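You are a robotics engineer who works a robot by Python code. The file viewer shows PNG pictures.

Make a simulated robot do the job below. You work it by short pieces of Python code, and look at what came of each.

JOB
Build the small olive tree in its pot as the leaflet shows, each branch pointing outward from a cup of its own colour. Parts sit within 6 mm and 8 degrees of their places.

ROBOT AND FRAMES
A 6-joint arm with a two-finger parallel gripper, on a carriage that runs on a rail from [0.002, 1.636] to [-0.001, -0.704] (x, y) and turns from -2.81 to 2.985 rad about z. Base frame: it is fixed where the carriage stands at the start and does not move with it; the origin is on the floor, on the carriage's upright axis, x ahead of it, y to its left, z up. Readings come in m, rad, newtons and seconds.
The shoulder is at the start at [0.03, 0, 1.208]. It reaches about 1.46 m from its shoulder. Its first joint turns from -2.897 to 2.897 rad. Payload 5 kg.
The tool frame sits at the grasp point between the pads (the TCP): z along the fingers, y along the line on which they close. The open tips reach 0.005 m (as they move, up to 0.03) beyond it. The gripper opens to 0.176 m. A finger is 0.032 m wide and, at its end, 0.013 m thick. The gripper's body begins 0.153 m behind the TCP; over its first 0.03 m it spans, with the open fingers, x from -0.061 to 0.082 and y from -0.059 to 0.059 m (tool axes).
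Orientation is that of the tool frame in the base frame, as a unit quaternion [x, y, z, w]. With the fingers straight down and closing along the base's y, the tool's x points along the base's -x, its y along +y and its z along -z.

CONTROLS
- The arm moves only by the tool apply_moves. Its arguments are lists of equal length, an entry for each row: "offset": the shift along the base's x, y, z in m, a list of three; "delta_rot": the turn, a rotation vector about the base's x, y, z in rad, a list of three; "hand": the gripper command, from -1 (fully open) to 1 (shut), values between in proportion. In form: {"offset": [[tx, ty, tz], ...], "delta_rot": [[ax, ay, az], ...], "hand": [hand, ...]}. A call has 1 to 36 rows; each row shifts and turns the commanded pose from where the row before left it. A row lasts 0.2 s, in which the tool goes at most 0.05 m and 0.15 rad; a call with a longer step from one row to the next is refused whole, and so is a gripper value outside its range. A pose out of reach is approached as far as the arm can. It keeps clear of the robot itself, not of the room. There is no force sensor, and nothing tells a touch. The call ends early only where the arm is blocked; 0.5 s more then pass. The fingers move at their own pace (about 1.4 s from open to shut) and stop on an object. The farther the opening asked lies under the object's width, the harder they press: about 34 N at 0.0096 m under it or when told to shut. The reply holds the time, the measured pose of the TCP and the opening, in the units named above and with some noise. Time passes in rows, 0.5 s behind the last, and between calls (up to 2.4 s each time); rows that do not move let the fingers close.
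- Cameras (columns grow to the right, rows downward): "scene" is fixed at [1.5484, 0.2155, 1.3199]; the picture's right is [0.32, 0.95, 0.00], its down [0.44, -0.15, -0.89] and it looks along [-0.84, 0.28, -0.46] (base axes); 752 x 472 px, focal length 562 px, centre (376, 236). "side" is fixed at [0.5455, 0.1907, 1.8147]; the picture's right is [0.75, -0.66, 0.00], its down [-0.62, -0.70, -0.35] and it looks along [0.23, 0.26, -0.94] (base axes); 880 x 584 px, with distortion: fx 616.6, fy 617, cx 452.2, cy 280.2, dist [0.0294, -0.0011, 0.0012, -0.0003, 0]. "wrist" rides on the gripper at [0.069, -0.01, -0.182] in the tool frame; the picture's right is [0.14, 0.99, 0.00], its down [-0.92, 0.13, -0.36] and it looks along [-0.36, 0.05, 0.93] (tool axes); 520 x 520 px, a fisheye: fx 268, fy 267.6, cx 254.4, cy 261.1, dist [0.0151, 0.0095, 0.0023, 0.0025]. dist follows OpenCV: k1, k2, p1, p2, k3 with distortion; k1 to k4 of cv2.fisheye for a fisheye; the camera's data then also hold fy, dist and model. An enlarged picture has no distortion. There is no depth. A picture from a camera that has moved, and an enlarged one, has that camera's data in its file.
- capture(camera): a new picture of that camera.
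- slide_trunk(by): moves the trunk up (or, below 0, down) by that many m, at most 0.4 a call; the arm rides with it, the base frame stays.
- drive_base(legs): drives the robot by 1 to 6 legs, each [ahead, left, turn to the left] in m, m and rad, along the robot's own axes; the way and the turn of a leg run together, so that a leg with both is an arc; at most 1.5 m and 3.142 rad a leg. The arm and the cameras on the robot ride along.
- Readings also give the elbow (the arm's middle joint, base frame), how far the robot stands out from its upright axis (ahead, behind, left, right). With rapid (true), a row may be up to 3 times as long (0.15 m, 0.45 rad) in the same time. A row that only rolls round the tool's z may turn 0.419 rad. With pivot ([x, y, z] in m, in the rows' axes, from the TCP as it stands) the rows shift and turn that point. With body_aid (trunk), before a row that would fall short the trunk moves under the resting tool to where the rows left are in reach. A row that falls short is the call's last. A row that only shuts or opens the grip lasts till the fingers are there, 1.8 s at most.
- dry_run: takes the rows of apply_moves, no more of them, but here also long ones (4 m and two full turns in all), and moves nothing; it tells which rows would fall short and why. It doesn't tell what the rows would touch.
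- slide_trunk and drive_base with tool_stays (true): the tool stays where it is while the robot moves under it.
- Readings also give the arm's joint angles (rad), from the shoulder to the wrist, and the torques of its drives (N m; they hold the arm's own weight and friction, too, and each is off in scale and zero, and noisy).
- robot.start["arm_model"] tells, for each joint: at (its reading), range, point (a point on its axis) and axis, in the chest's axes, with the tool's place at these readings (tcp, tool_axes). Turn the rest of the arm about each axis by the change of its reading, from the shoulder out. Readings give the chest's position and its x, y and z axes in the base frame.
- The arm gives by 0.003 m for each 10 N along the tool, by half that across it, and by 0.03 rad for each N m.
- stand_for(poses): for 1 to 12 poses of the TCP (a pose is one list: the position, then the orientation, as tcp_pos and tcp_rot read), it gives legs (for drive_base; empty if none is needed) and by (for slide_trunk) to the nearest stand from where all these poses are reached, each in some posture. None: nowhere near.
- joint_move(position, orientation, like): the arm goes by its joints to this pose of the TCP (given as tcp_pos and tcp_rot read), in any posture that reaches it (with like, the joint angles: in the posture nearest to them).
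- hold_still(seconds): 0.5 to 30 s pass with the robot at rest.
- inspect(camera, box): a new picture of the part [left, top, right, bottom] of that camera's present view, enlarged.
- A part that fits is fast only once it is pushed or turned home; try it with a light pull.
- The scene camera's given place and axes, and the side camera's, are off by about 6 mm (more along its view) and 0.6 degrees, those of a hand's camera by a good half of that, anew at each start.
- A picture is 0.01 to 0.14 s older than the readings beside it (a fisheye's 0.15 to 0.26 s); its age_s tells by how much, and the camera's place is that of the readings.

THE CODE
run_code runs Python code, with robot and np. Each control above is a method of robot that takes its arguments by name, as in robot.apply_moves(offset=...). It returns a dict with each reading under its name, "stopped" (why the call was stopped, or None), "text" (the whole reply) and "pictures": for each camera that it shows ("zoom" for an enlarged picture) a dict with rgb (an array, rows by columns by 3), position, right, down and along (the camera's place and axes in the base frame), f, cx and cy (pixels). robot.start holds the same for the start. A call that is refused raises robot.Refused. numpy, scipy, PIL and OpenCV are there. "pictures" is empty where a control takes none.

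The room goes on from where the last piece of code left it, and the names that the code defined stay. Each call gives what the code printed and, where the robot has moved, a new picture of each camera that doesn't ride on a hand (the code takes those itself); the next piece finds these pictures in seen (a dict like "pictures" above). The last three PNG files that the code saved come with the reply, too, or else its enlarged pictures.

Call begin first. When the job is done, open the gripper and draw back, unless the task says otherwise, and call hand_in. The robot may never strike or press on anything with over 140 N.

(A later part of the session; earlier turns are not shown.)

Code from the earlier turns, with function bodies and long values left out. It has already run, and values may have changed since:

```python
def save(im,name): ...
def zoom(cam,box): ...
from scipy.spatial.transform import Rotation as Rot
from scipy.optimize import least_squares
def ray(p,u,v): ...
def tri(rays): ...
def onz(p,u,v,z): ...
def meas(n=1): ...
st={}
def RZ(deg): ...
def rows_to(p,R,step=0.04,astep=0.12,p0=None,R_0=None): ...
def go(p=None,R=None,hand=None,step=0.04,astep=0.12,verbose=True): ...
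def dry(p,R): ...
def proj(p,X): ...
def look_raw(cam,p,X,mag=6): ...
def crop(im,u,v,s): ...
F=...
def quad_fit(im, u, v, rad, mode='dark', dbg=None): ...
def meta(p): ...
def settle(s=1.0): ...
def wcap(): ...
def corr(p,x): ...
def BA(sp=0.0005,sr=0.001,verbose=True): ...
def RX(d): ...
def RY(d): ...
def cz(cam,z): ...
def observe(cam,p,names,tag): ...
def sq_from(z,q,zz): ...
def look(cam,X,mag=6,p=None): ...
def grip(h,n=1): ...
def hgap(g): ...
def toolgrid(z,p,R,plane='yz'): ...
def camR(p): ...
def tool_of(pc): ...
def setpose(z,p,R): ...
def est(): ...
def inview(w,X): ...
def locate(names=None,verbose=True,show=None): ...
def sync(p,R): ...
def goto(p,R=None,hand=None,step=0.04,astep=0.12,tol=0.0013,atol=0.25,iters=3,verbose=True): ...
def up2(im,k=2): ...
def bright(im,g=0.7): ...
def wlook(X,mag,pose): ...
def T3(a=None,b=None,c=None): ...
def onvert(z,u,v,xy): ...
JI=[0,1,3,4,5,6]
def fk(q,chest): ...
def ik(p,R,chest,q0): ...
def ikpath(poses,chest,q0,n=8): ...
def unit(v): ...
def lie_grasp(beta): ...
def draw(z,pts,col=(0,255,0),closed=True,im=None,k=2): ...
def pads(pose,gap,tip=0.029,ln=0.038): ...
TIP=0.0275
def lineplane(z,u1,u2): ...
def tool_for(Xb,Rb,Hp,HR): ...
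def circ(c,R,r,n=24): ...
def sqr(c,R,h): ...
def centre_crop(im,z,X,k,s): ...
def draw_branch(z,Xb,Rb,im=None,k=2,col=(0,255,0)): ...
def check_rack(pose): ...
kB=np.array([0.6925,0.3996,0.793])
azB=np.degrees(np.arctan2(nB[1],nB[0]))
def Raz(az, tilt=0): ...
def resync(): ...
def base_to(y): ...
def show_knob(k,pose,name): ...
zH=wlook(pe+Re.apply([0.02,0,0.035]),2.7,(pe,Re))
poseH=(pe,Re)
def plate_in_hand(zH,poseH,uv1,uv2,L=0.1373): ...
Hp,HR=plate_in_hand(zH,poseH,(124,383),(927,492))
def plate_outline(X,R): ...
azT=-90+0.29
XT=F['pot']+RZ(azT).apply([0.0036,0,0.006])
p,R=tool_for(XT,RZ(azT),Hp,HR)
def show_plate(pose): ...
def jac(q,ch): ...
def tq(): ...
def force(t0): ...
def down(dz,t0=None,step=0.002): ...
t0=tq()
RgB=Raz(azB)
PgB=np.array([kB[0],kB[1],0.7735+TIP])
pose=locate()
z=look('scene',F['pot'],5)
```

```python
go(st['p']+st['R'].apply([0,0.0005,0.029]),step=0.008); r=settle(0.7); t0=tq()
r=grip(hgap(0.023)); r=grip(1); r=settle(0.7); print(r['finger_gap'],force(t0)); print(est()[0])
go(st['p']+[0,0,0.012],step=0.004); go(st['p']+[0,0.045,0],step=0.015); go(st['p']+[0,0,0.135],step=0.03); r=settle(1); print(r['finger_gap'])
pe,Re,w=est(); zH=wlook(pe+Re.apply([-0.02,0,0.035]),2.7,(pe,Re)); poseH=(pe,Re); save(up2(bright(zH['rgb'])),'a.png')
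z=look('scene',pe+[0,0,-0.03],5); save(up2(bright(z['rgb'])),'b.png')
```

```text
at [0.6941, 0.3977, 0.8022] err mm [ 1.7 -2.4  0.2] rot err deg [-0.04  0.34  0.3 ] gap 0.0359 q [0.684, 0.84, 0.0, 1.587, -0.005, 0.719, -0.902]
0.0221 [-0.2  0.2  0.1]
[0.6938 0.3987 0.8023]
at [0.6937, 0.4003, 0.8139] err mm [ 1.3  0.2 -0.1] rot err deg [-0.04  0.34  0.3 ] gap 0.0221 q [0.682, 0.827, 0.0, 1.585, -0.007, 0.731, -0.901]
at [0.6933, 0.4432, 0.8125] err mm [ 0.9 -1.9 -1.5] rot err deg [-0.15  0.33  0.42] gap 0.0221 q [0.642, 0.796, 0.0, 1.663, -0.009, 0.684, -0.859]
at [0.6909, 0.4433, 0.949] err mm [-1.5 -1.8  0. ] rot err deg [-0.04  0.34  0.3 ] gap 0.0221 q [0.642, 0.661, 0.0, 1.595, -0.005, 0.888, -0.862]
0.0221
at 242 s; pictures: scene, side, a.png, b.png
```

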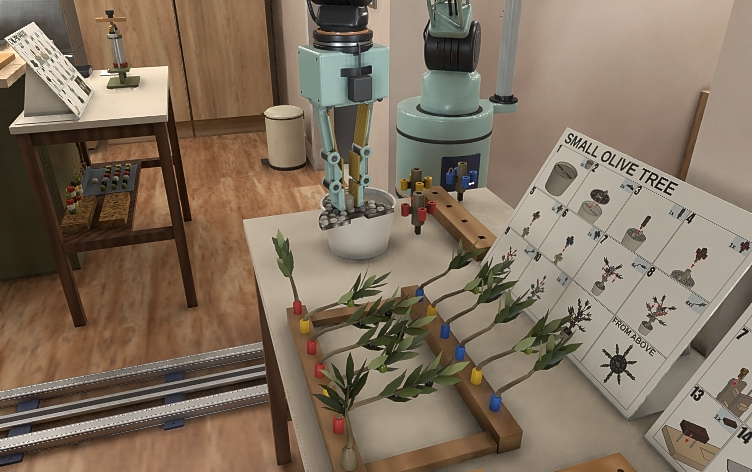

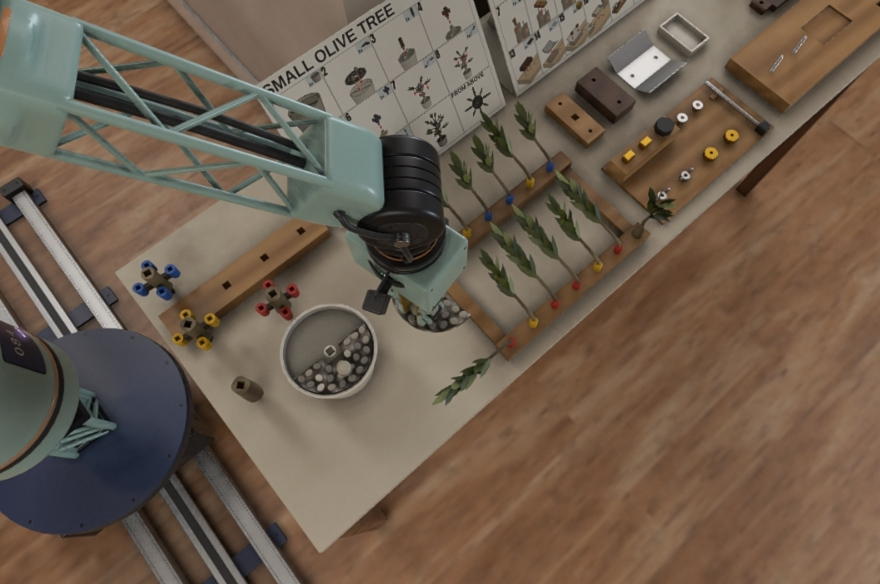

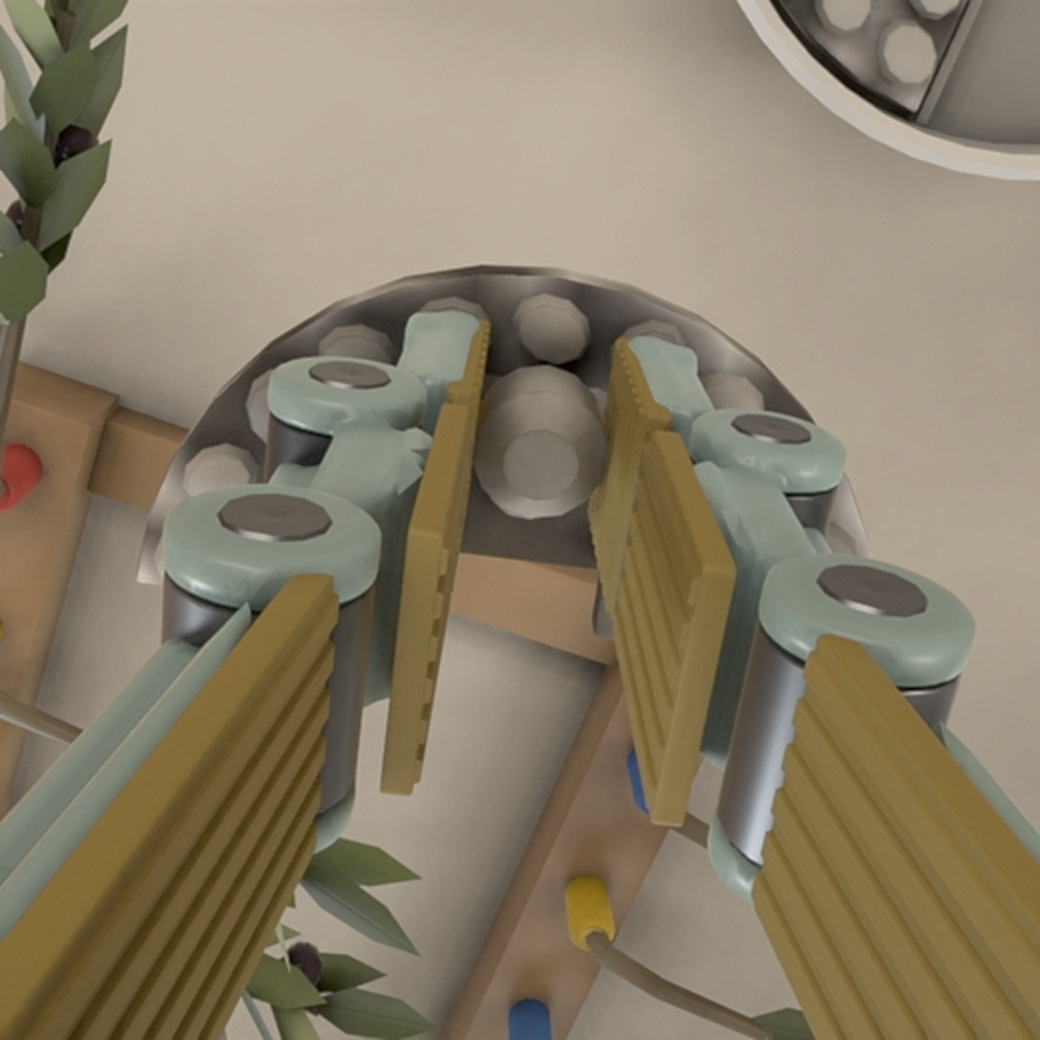

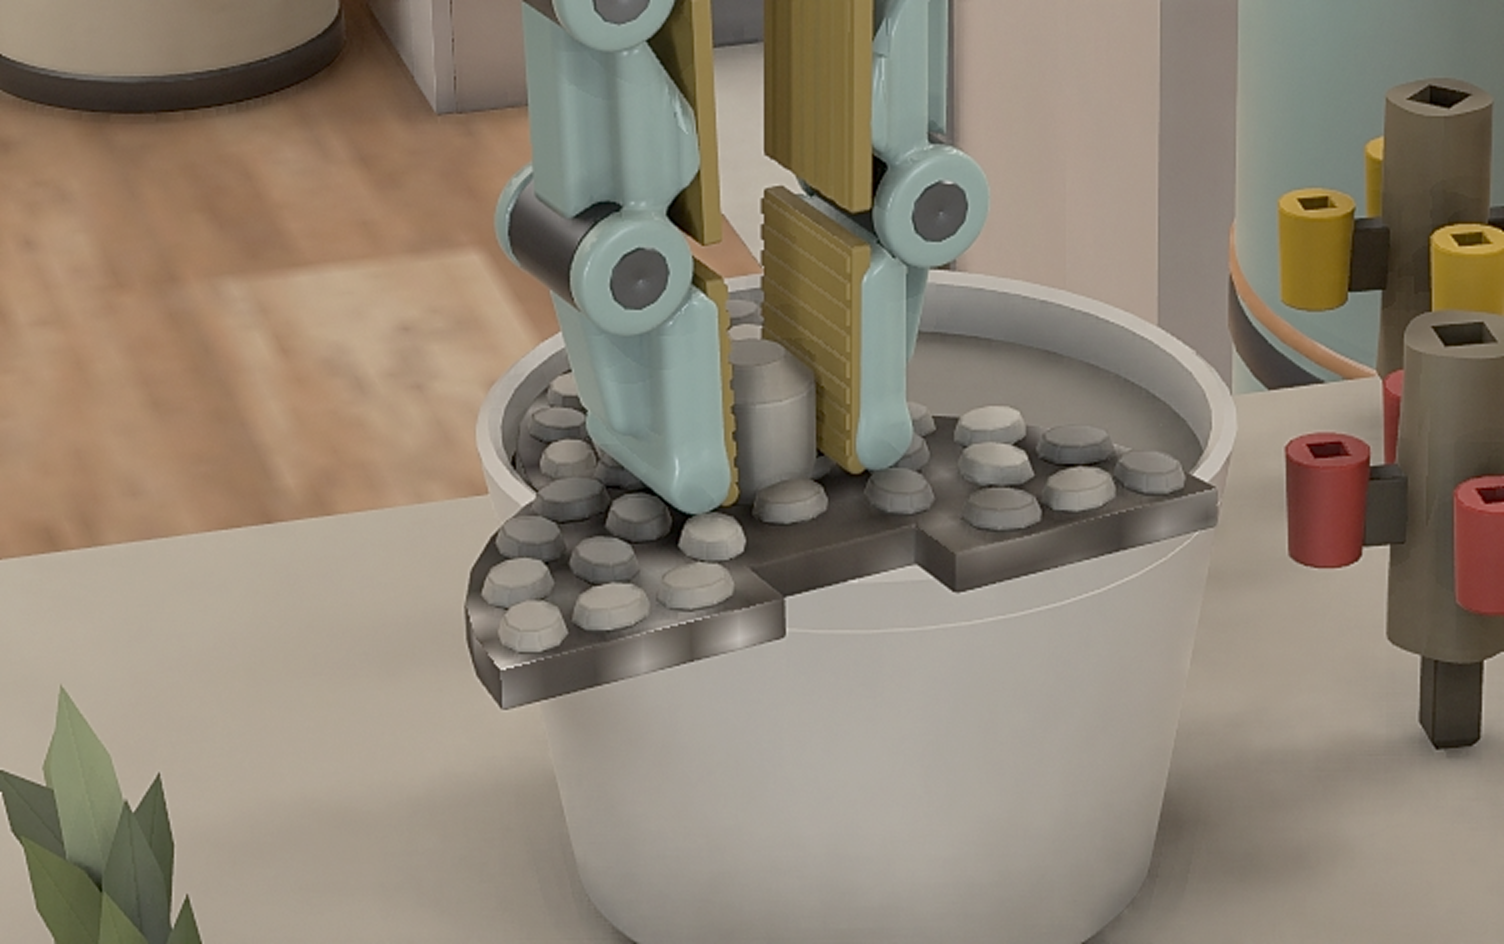

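```python
def intool(z,pose,uv,zt,k=2):
    o,d=ray(z,uv[0]/k,uv[1]/k); ot=pose[1].inv().apply(o-pose[0]); dt=pose[1].inv().apply(d); return ot+dt*(zt-ot[2])/dt[2]
c=intool(zH,poseH,(137,581),0.0355); e1=intool(zH,poseH,(462,553),0.0355); e2=intool(zH,poseH,(596,568),0.0355); kn=intool(zH,poseH,(541,464),0.009)
s1=intool(z,poseH,(502,668),0.0355); s2=intool(z,poseH,(1216,491),0.0355)
print(c,e1,e2,kn,s1,s2,np.linalg.norm(s1-s2))
for nm,d in (('notch',e2-e1),('scene',s2-s1)): print(nm,np.degrees(np.arctan2(d[0],d[1])))
v=kn-c; print('knob-corner',np.hypot(*v[:2]),np.degrees(np.arctan2(v[0],v[1])-np.arctan2(0.04116,0.06865)))
```

```text
[-0.0427 -0.0686  0.0355] [-0.0292 -0.0097  0.0355] [-0.0289  0.0152  0.0355] [-0.0006  0.0006  0.009 ] [-0.0362 -0.0655  0.0355] [-0.038   0.0711  0.0355] 0.13659698443517895
notch 0.6081507996380829
scene -0.7403458205323213
knob-corner 0.08100135692333438 0.43347315575835654
at 242 s; pictures: none, as the robot has not moved
```

```python
Hp=np.array([-0.0418,0.0005,0.0350]); n=RZ(-0.4).apply([1,0,0]); HR=Rot.from_matrix(np.array([n,np.cross([0,0,-1],n),[0,0,-1]]).T)
azT=90.29; XT=F['pot']+RZ(azT).apply([0.0034,0,0.006]); p,R=tool_for(XT,RZ(azT),Hp,HR); print(p)
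go([p[0]+0.04,p[1]-0.02,0.96],R); go([p[0],p[1],0.95],R)
goto(p+[0,0,0.022],R); pose=locate(); show_plate(pose)
```

```text
[0.5529 0.5482 0.8918]
at [0.5942, 0.5254, 0.9597] err mm [ 1.3 -2.8 -0.3] rot err deg [0.57 0.24 0.27] gap 0.0221 q [0.637, 0.499, 0.0, 1.901, 0.009, 0.752, 0.923]
at [0.5539, 0.5457, 0.9489] err mm [ 1.  -2.5 -1.1] rot err deg [-0.16 -0.16  0.43] gap 0.0221 q [0.648, 0.456, 0.0, 2.021, 0.002, 0.661, 0.916]
goto [0.5529 0.5482 0.9138] err mm [-0.4  1.2 -0.4] deg [ 0.08 -0.09 -0.09] n 2 gap 0.0221 q [0.642, 0.499, 0.0, 2.044, 0.002, 0.6, 0.93]
 located [0.5516 0.5482 0.9138] vs cmd mm [-1.36 -0.06  0.03] deg [ 0.13  0.05 -0.13] | shift [-0.9 -1.3  0.4  0.8  2.4 -0.7] ['trunk', 'red', 'b1', 'b2', 'b3'] maxres 0.38
plate off mm [-1.4808  0.0152 21.9408] [ 0.0459 -0.1287 90.1575]
at 249 s; pictures: scene, side, a.png, b.png
```

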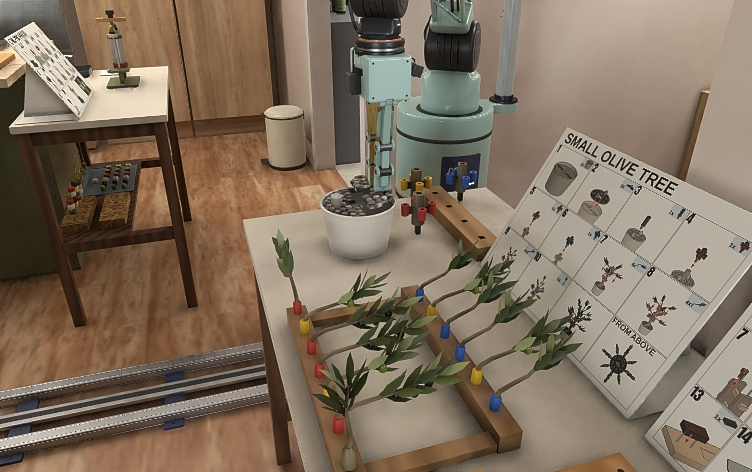

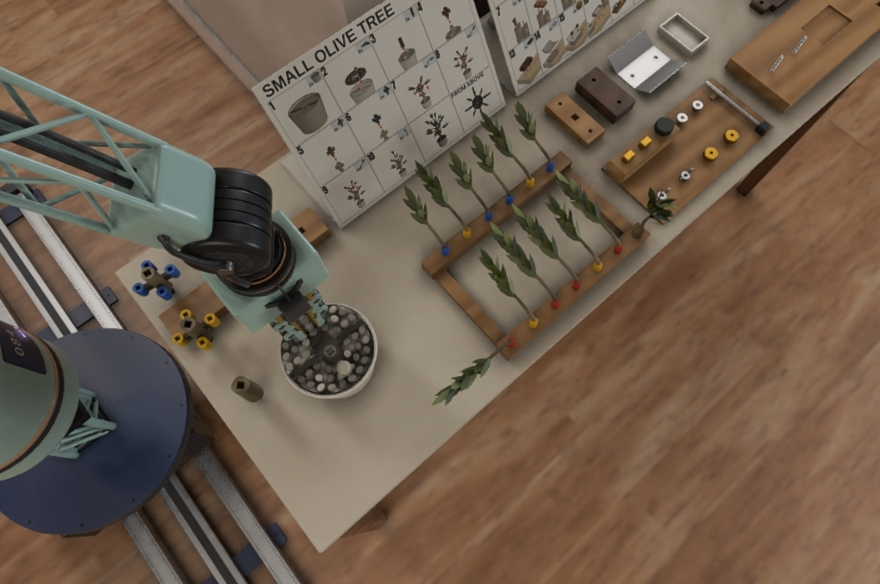

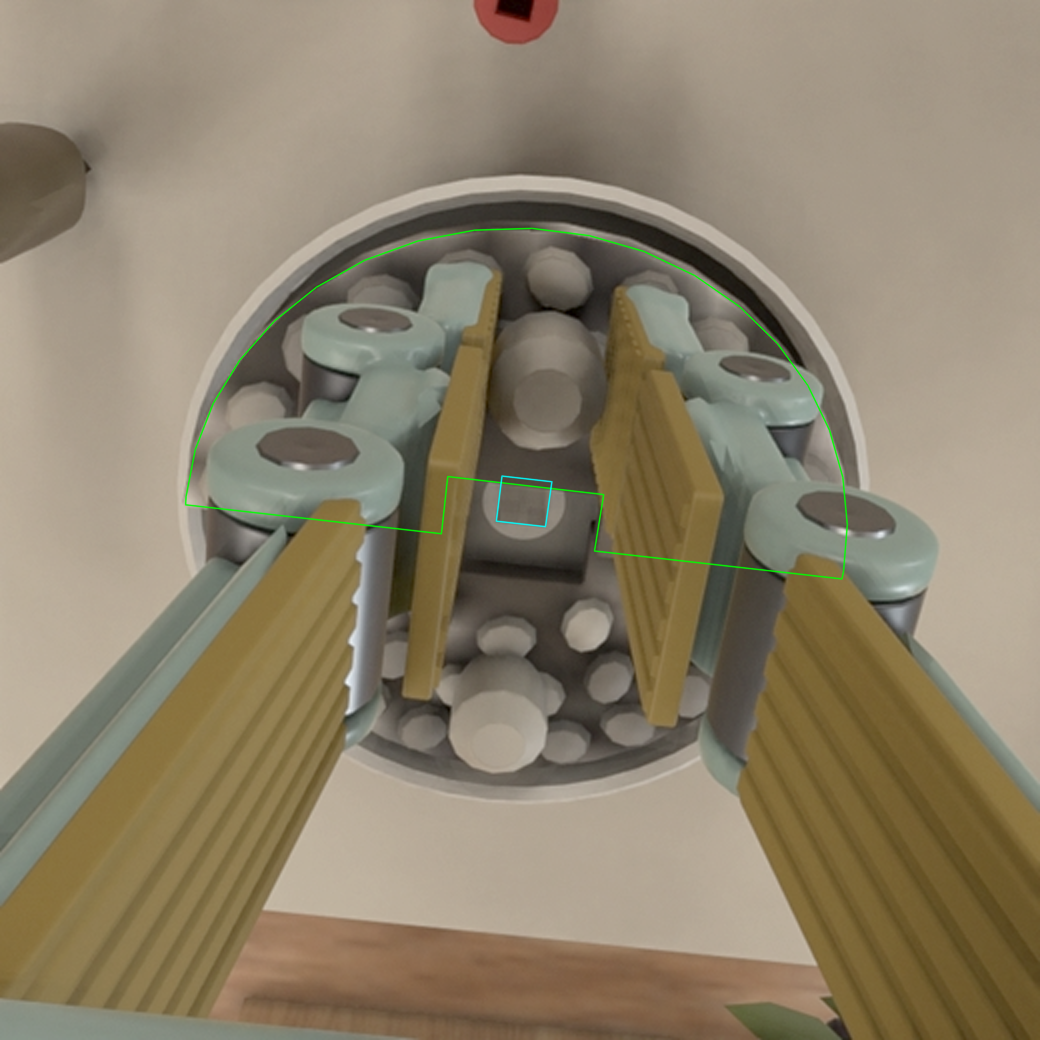

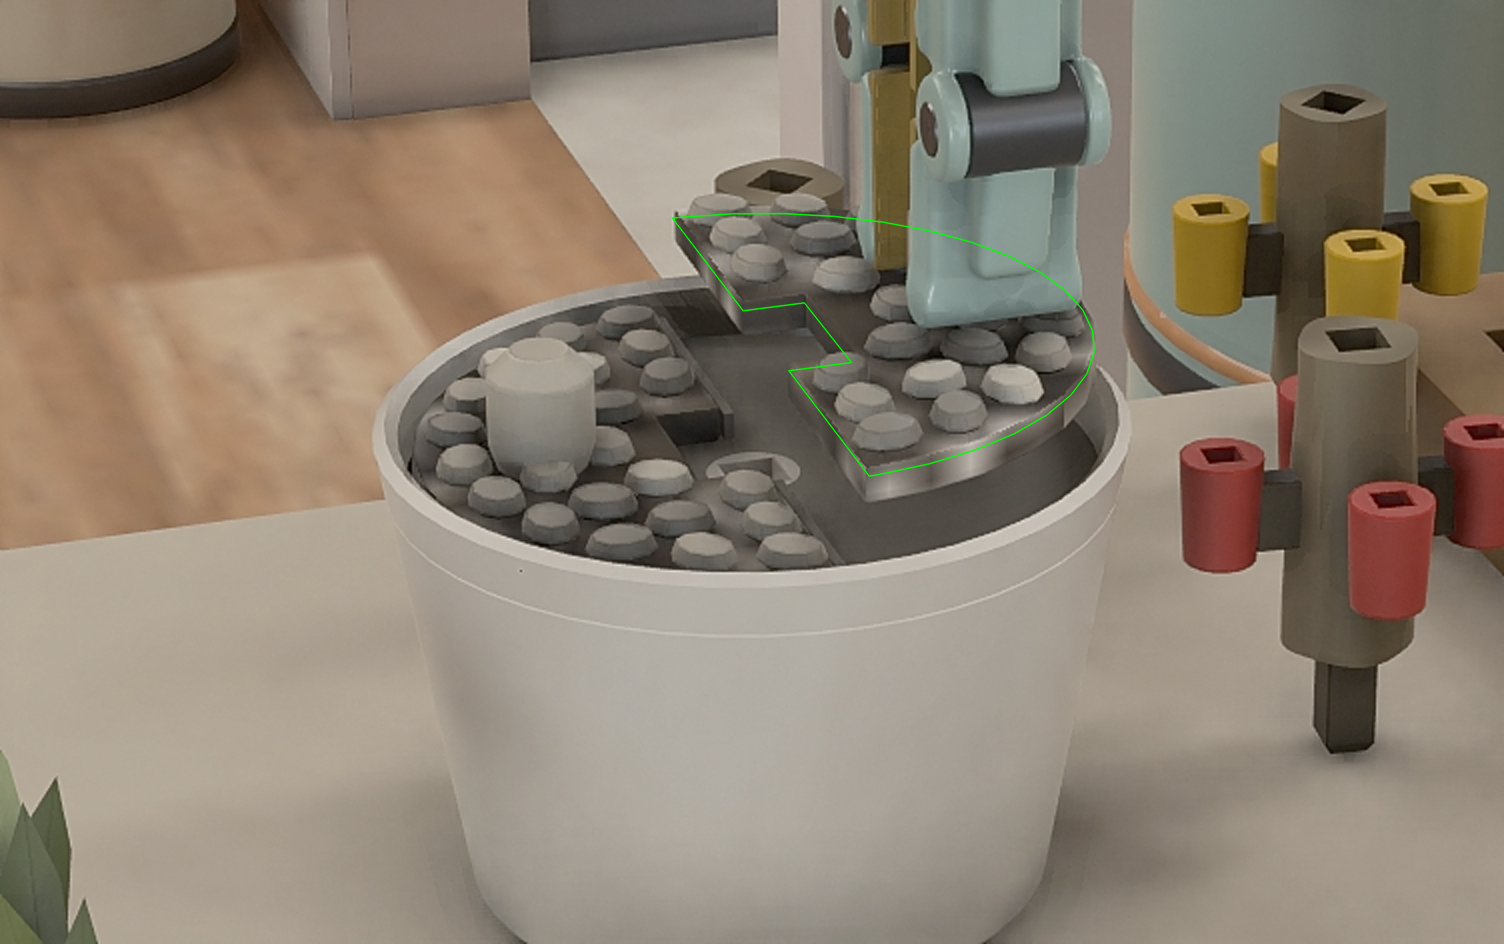

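```python
go(st['p']+[0.0015,0,0]); down(0.012); t0=tq(); pose=locate(); print((pose[0]+pose[1].apply(Hp)-XT)*1000)
for i in range(6):
    down(0.003 if i<3 else 0.0015,t0)
    if force(t0)[2]>5: break
pose=locate(); X=pose[0]+pose[1].apply(Hp); print((X-XT)*1000)
if abs(X[2]-XT[2])<0.002:
    down(-0.001,t0); grip(hgap(0.032)); settle(0.5); go(st['p']+[0,0,0.03],step=0.01); go([0.58,0.52,0.99],Raz(150)); settle(1); pose=locate()
    z=wlook(F['pot'],3,pose); im=None
    for az in (90.29,-89.71): im=draw(z,plate_outline(F['pot']+RZ(az).apply([0.003,0,0.0065]),RZ(az)),im=im)
    save(im,'a.png')
z=look('scene',F['pot'],5); save(up2(bright(z['rgb'])),'b.png')
```

```text
at [0.5544, 0.55, 0.9145] err mm [-0.   1.8  0.7] rot err deg [ 0.08  0.08 -0.05] gap 0.0221 q [0.641, 0.497, 0.0, 2.042, 0.0, 0.604, 0.934]
z 0.9029 lag mm [-0.1  1.4  1.1] tq [  2.08 -48.24  -2.73  -8.58   0.26   0.33  -0.56] F  gap 0.0221
 located [0.5534 0.549  0.9036] vs cmd mm [-1.04  0.79  1.77] deg [ 0.13  0.01 -0.11] | shift [-0.9 -0.6  0.7  1.   1.2 -0.5] ['trunk', 'red', 'b1', 'b2', 'b3'] maxres 0.26
[ 0.3659  0.873  11.6745]
z 0.9016 lag mm [0.  0.4 2.8] tq [  1.15 -45.22  -2.64  -6.94   0.26  -0.02  -0.48] F [-1.1 -0.   5.8] gap 0.0221
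 located [0.5533 0.5483 0.9024] vs cmd mm [-1.09  0.13  3.59] deg [ 0.33  0.02 -0.14] | shift [-1.1 -0.3  0.8 -1.1  1.9 -1.6] ['trunk', 'red', 'b1', 'b2', 'b3'] maxres 0.31
[ 0.3007  0.3273 10.3554]
at 253 s; pictures: scene, side, b.png
```

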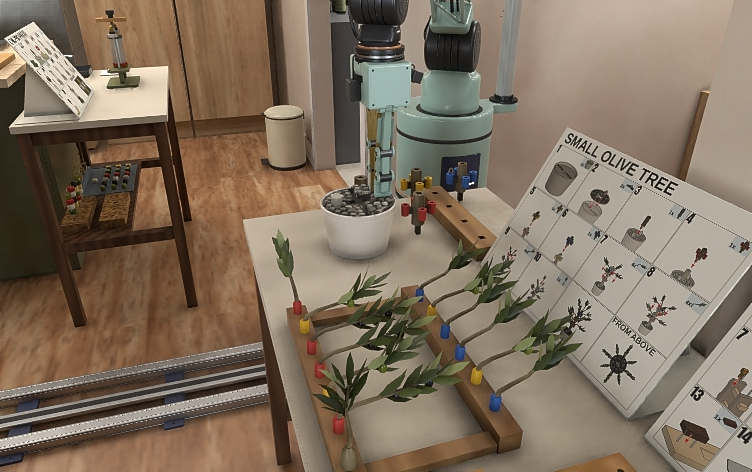

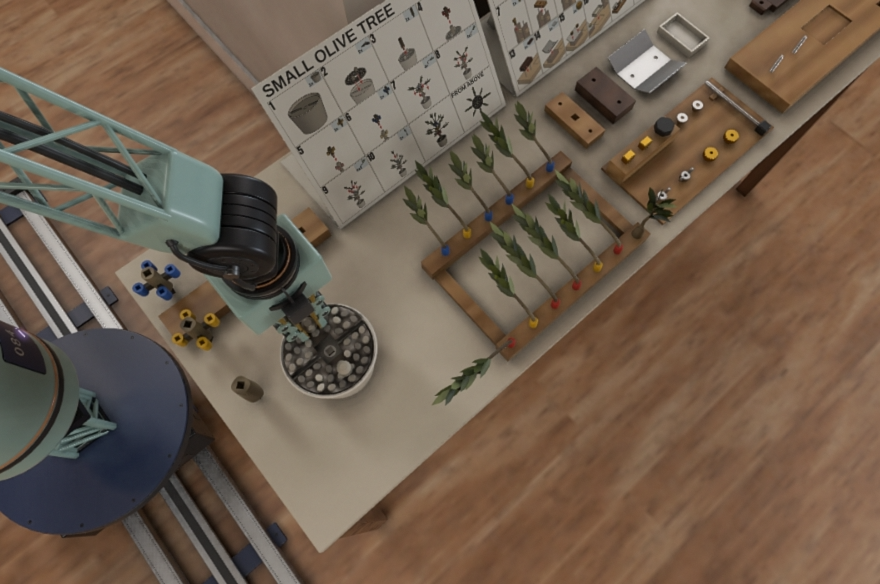

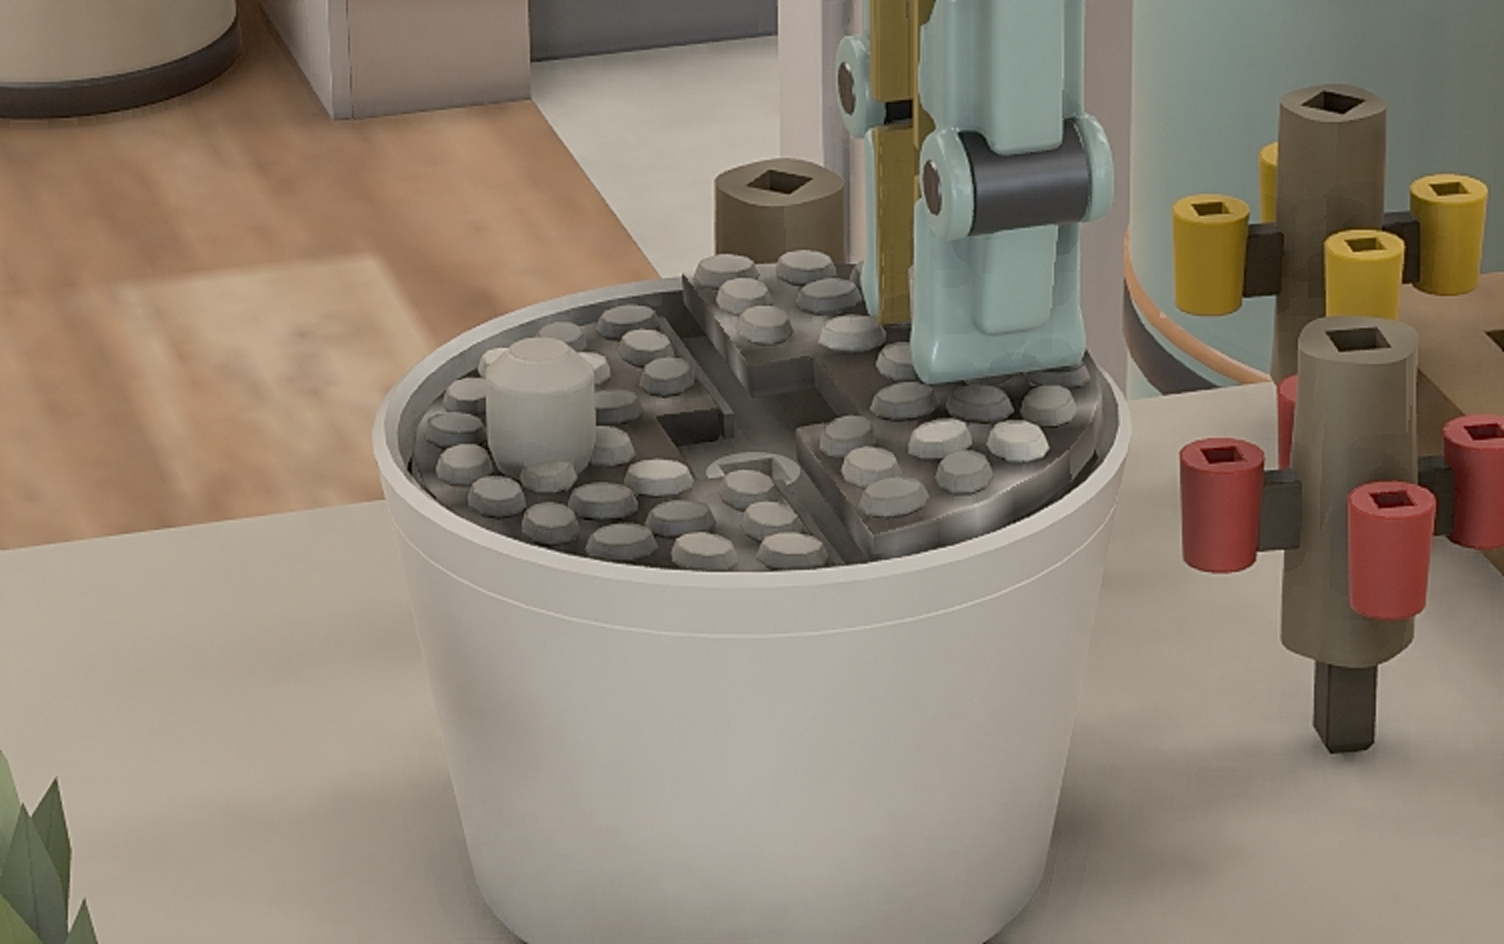

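```python
z=wlook(F['pot']+[0,0.03,0.01],3,pose); save(up2(bright(z['rgb'])),'a.png')
z=look('side',F['pot']); save(bright(z['rgb']),'b.png')
down(-0.004,t0); go(st['p']+[-0.0003,-0.0013,0]); settle(0.7); pose=locate(); print((pose[0]+pose[1].apply(Hp)-XT)*1000); t0=tq()
for i in range(7):
    down(0.003 if i<4 else 0.0015,t0)
    if force(t0)[2]>4: break
pose=locate(); X=pose[0]+pose[1].apply(Hp); print((X-XT)*1000)
z=look('side',F['pot']); save(bright(z['rgb']),'c.png')
```

```text
z 0.9025 lag mm [ 0.2  0.6 -0.3] tq [  1.22 -49.23  -2.83  -7.14   0.59   1.2   -0.51] F [ 1.2 -2.9 -1.9] gap 0.0221
at [0.5544, 0.5486, 0.9042] err mm [0.3 1.7 1.4] rot err deg [ 0.16 -0.   -0.21] gap 0.0221 q [0.642, 0.511, 0.0, 2.047, 0.002, 0.585, 0.93]
 located [0.5527 0.5479 0.9037] vs cmd mm [-1.46  0.98  0.94] deg [ 0.13  0.05 -0.12] | shift [-1.4  0.1 -0.   0.5  0.7  0.3] ['trunk', 'red', 'b1', 'b2', 'b3'] maxres 0.19
[-0.3751 -0.2343 11.8391]
z 0.8997 lag mm [-0.6  1.2 -0.1] tq [  2.6  -49.88  -2.75  -9.29   0.12   0.16  -0.53] F [ 0.2  0.1 -0.7] gap 0.0221
z 0.8963 lag mm [ 0.3  1.1 -0.5] tq [  2.29 -49.76  -2.86  -9.14   0.09   0.11  -0.51] F [ 0.   0.1 -0.3] gap 0.0221
z 0.8937 lag mm [-0.4  0.9 -0.1] tq [  2.58 -50.05  -2.62  -9.06   0.13   0.1   -0.56] F [ 0.1  0.2 -0.5] gap 0.0221
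z 0.8915 lag mm [0.9 1.5 0.7] tq [  2.62 -49.1   -2.58  -8.19   0.03   0.01  -0.57] F [0.1 0.6 1.6] gap 0.0221
z 0.8914 lag mm [0.9 1.5 2.1] tq [  2.72 -46.41  -2.84  -7.48   0.16   0.07  -0.54] F [0.  0.3 5.1] gap 0.0221
 located [0.5532 0.5483 0.8918] vs cmd mm [-0.98  1.33  2.53] deg [ 0.04  0.04 -0.09] | shift [-1.9 -0.1  0.5  1.6  0.5 -0.5] ['pot', 'trunk', 'red', 'b1', 'b2'] maxres 0.34
[0.1306 0.0558 0.0027]
at 262 s; pictures: scene, side, a.png, b.png, c.png
```

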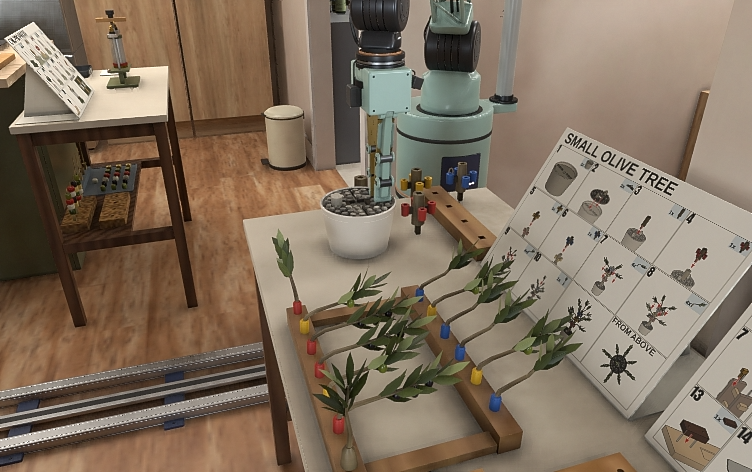

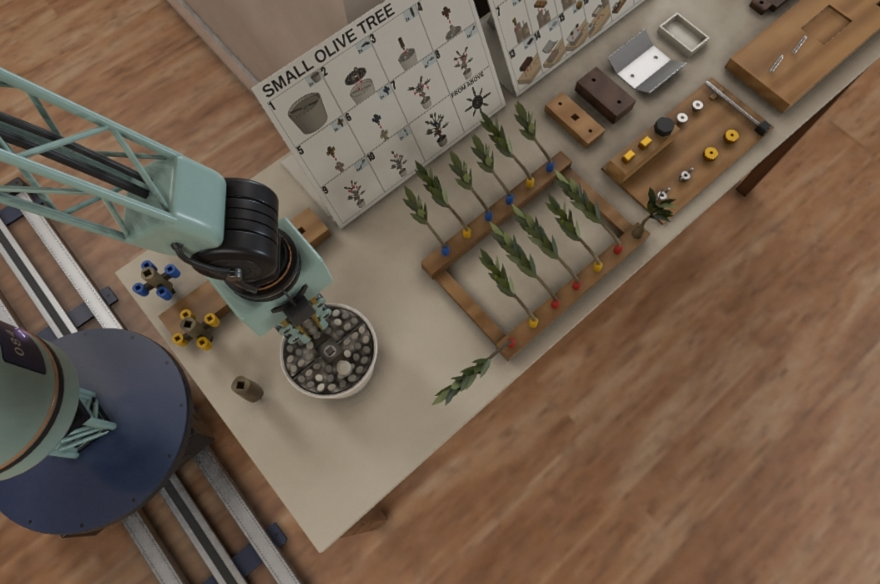

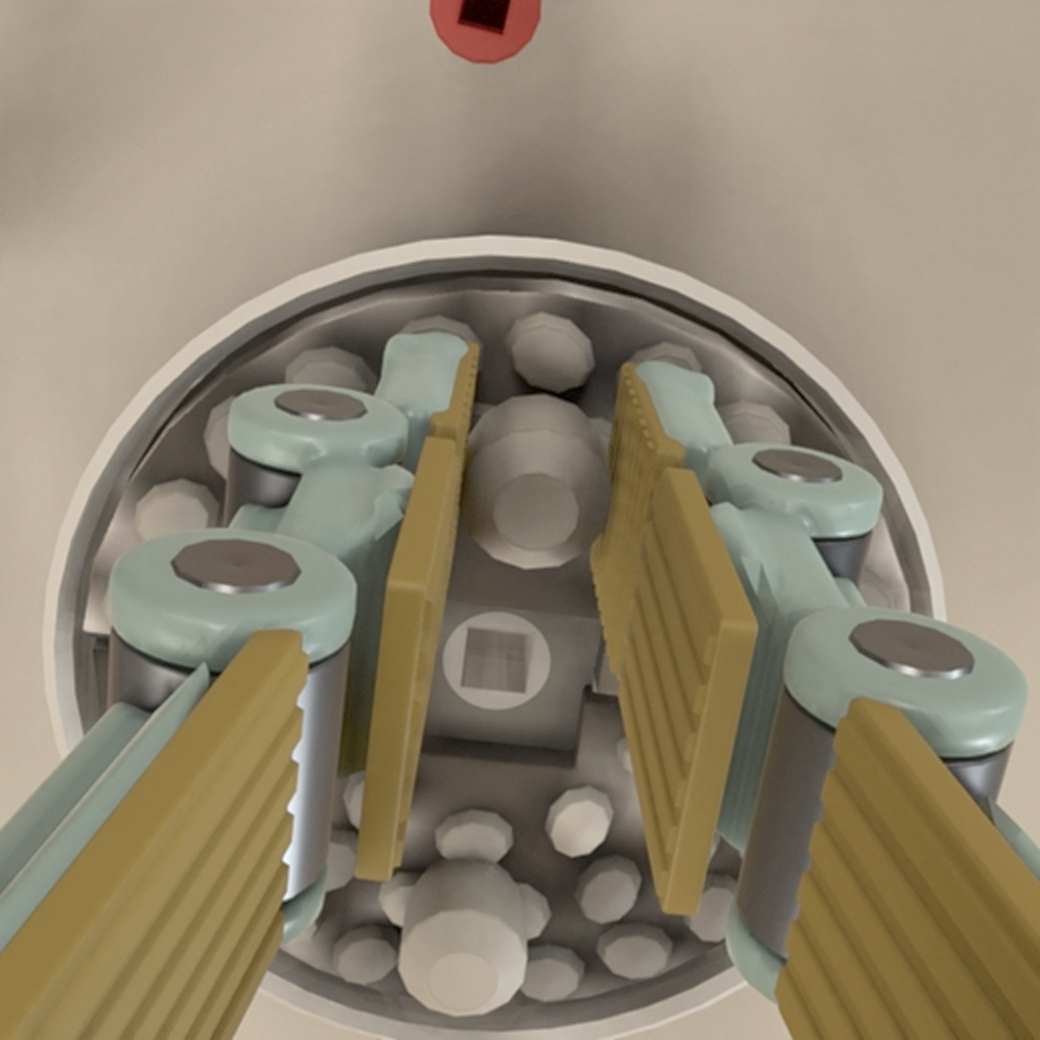

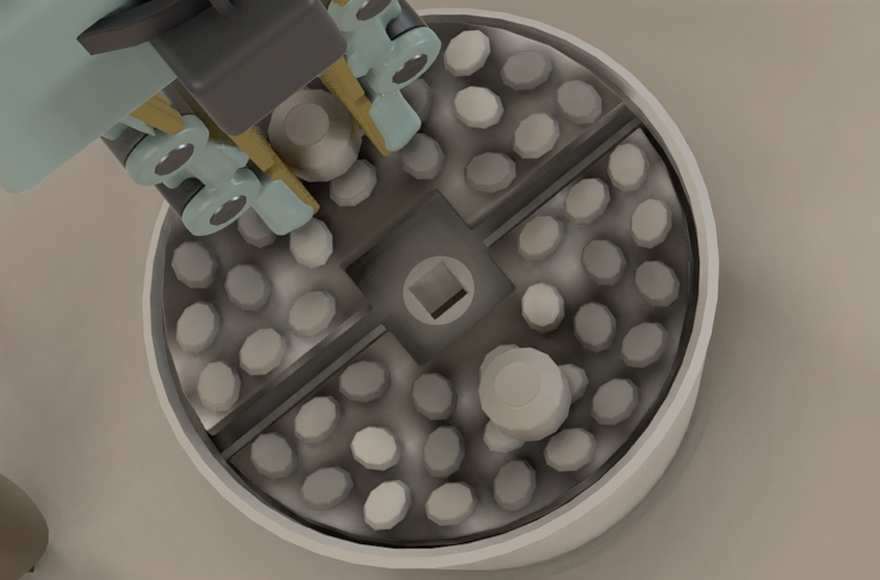

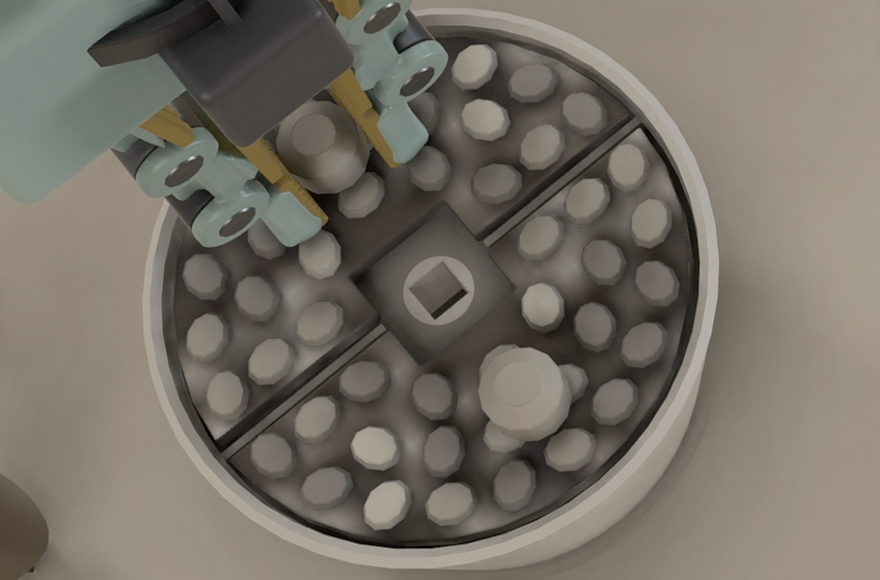

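```python
down(-0.001,t0); grip(hgap(0.032)); settle(0.5); go(st['p']+[0,0,0.03],step=0.01); grip(hgap(0.045)); goto([0.58,0.52,0.97],Raz(150),iters=1); pose=locate()
z=wlook(F['pot'],3,pose); im=None
for az in (90.29,-89.71): im=draw(z,plate_outline(F['pot']+RZ(az).apply([0.003,0,0.0065]),RZ(az)),im=im)
save(im,'a.png')
ims=[]
for n in ('trunk','yel'):
    X=F[n]-[0,0,0.07]; z=wlook(X,6,pose); im=draw(z,sqr(F[n]-[0,0,0.095],RZ(0),0.0054),(255,0,255)); im=draw(z,sqr(F[n]-[0,0,0.095],RZ(44.26 if n=='trunk' else 39.27),0.0054),im=im); ims.append(im)
save(np.hstack(ims),'b.png')
```

```text
z 0.8913 lag mm [0.9 1.5 1. ] tq [  2.37 -47.36  -2.82  -7.98   0.12   0.1   -0.51] F [-0.   0.1  3.5] gap 0.0221
at [0.5548, 0.5478, 0.9193] err mm [ 0.7  0.9 -1. ] rot err deg [-0.08  0.08 -0.05] gap 0.0321 q [0.641, 0.492, 0.0, 2.039, 0.0, 0.611, 0.934]
goto [0.58 0.52 0.97] err mm [ 0.5  0.8 -1.2] deg [ 0.08  0.2  -0.25] n 1 gap 0.0446 q [0.649, 0.478, 0.0, 1.916, -0.002, 0.752, -0.12]
 located [0.5798 0.5207 0.9697] vs cmd mm [-0.19  0.65 -0.3 ] deg [ 0.08  0.23 -0.27] | shift [-0.7 -0.1  0.9  0.1  0.5 -0.4] ['pot', 'trunk', 'red', 'b1', 'b2', 'b3'] maxres 0.28
at 269 s; pictures: scene, side, a.png
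```

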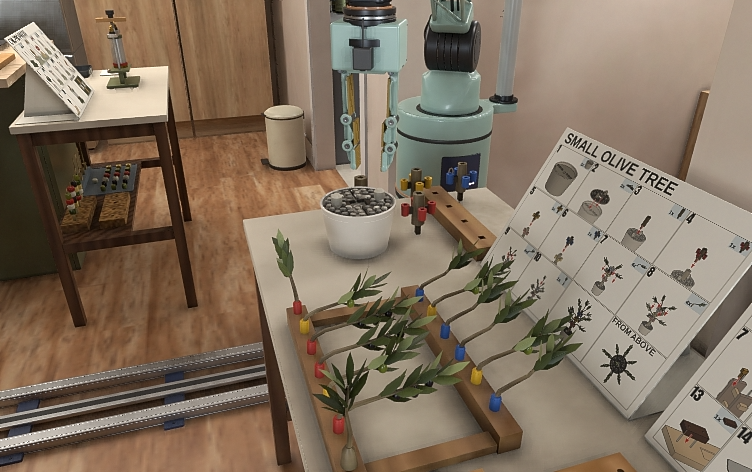

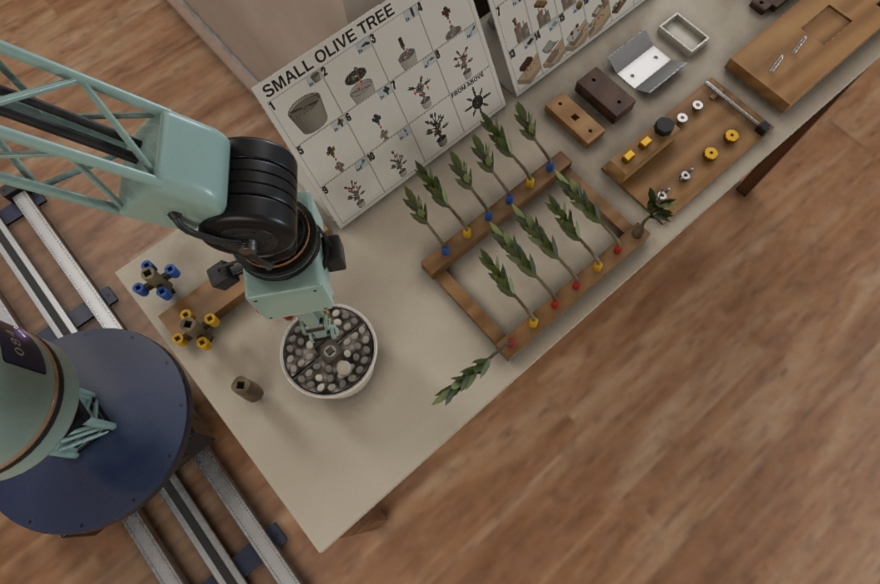

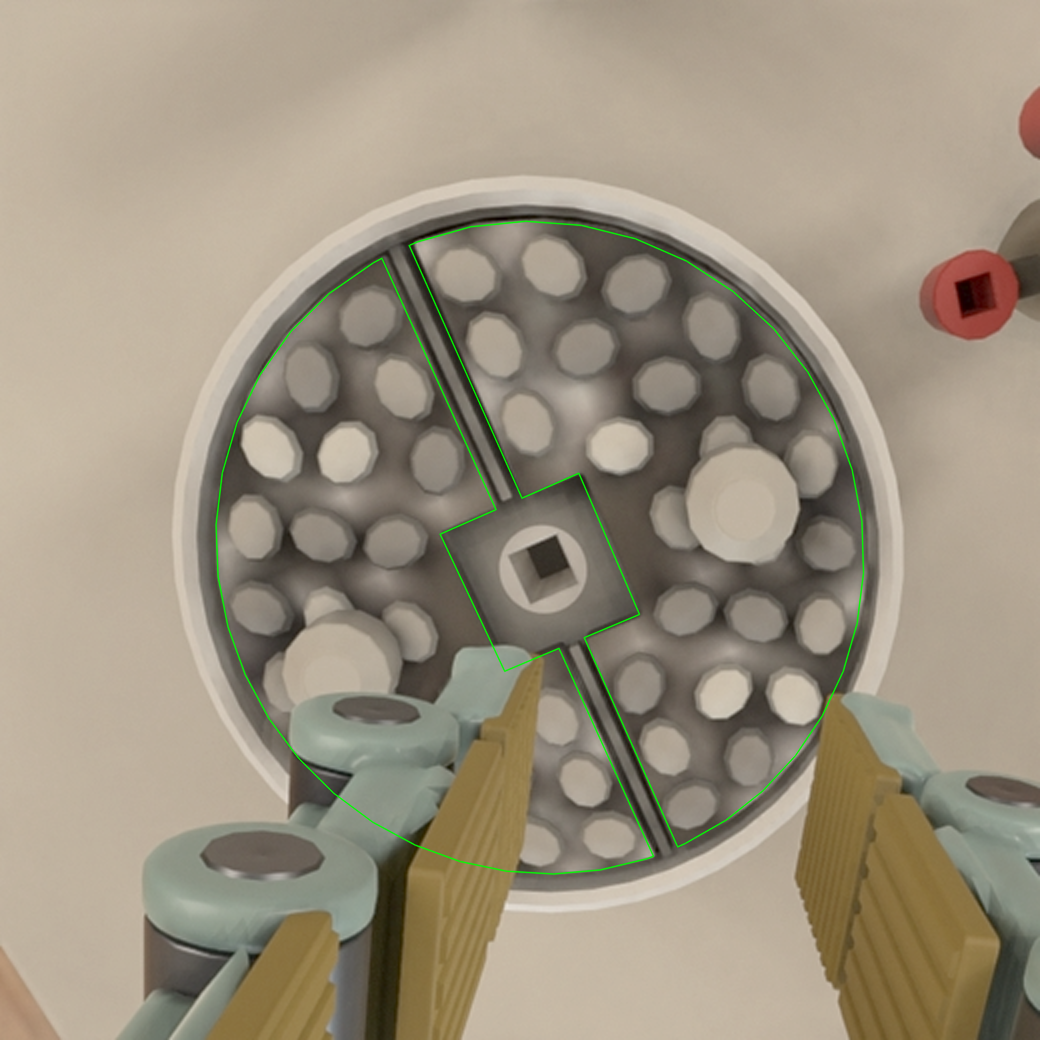

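View /workdir/runs/start0/b.png

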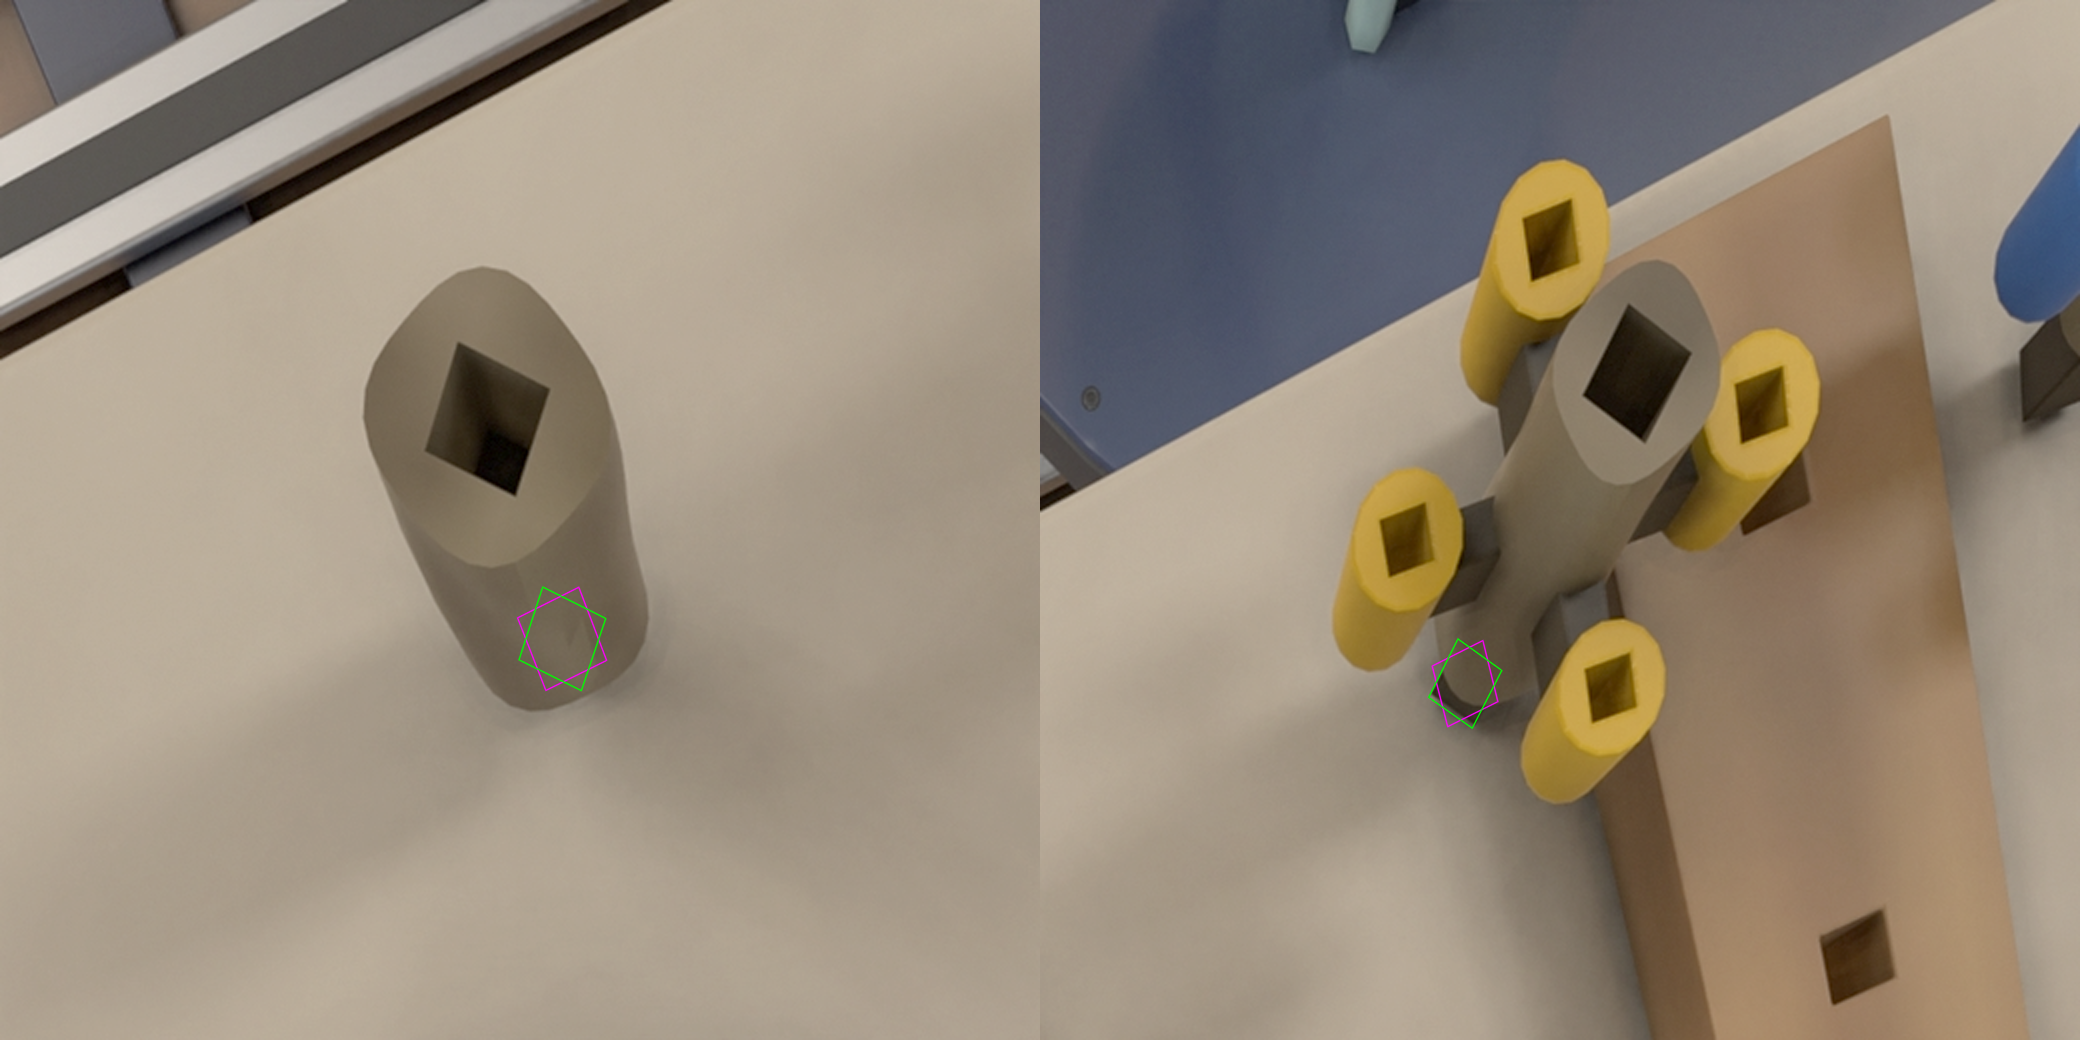

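```python
def find_hole(X,hs,pose,mode='dark'):
    z=wlook(X,6,pose); u,v=proj(z,X); rad=hs*z['f']/((X-z['position'])@z['along'])
    o=quad_fit(z['rgb'],u,v,rad,mode)
    if o is None: return None,z
    o['z']=z; o['X'],o['L'],o['ang']=sq_from(z,o['q'],X[2]); return o,z
def hover_part(n,az,ztip,gap=0.04):
    X=F[n]; R=Raz(az); P_=np.array([X[0],X[1],ztip+TIP])-R.apply([0,0.0003,0])
    grip(hgap(gap)); go([X[0],X[1],max(st['p'][2],0.95)],R)
    goto([P_[0],P_[1],X[2]+TIP+0.012],R); pose=locate()
    o,z=find_hole(X,0.00575,pose); off=pose[1].inv().apply(np.array([*o['X'],X[2]])-pose[0]); 
    print('hole',o['X'],o['L'],o['ang'],'in tool mm',off*1000,'res',o['res'])
    im=draw(z,sqr(np.array([*o['X'],X[2]]),RZ(o['ang']),0.00575)); save(im,'a.png')
    return pose,off
ch=st['last']['chest position']; ikpath([([0.417,0.549,0.95],Raz(134.26)),([0.417,0.549,0.85],Raz(134.26)),([0.553,0.503,0.95],Raz(90)),([0.553,0.503,0.95],Raz(180))],ch,st['last']['joint angles'])
pose,off=hover_part('trunk',134.26,0.832,0.044)
```

```text
[0.79 0.34 0.   2.24 0.   0.56 0.01] margin 0.33 minq6 0.56 err 0.0000
[0.79 0.5  0.   2.31 0.   0.34 0.01] margin 0.26 minq6 0.34 err 0.0000
[0.7  0.49 0.   1.96 0.   0.7  0.88] margin 0.30 minq6 0.39 err 0.0000
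[ 0.7   0.49  0.    1.96  0.    0.7  -0.7 ] margin 0.61 minq6 0.70 err 0.0000
at [0.417, 0.5503, 0.9696] err mm [-0.4  1.2 -0.4] rot err deg [-0.24 -0.27 -0.16] gap 0.0439 q [0.791, 0.312, 0.0, 2.227, 0.0, 0.595, 0.012]
goto [0.4172 0.5489 0.8964] err mm [ 0.7  0.6 -1. ] deg [-0.12 -0.27 -0.08] n 3 gap 0.0439 q [0.789, 0.421, 0.0, 2.281, 0.003, 0.435, 0.009]
 located [0.4176 0.5493 0.896 ] vs cmd mm [ 0.39  0.42 -0.37] deg [-0.1  -0.28 -0.15] | shift [-0.3 -0.1  0.6  0.3 -0.3 -1.1] ['pot', 'trunk', 'red', 'yel', 'b1', 'b2', 'b3'] maxres 0.32
hole [0.4174 0.5491] 0.011550999044778363 44.23349238936995 in tool mm [ 0.117  -0.3557 39.1275] res 0.10958153615476562
at 276 s; pictures: scene, side, a.png
```

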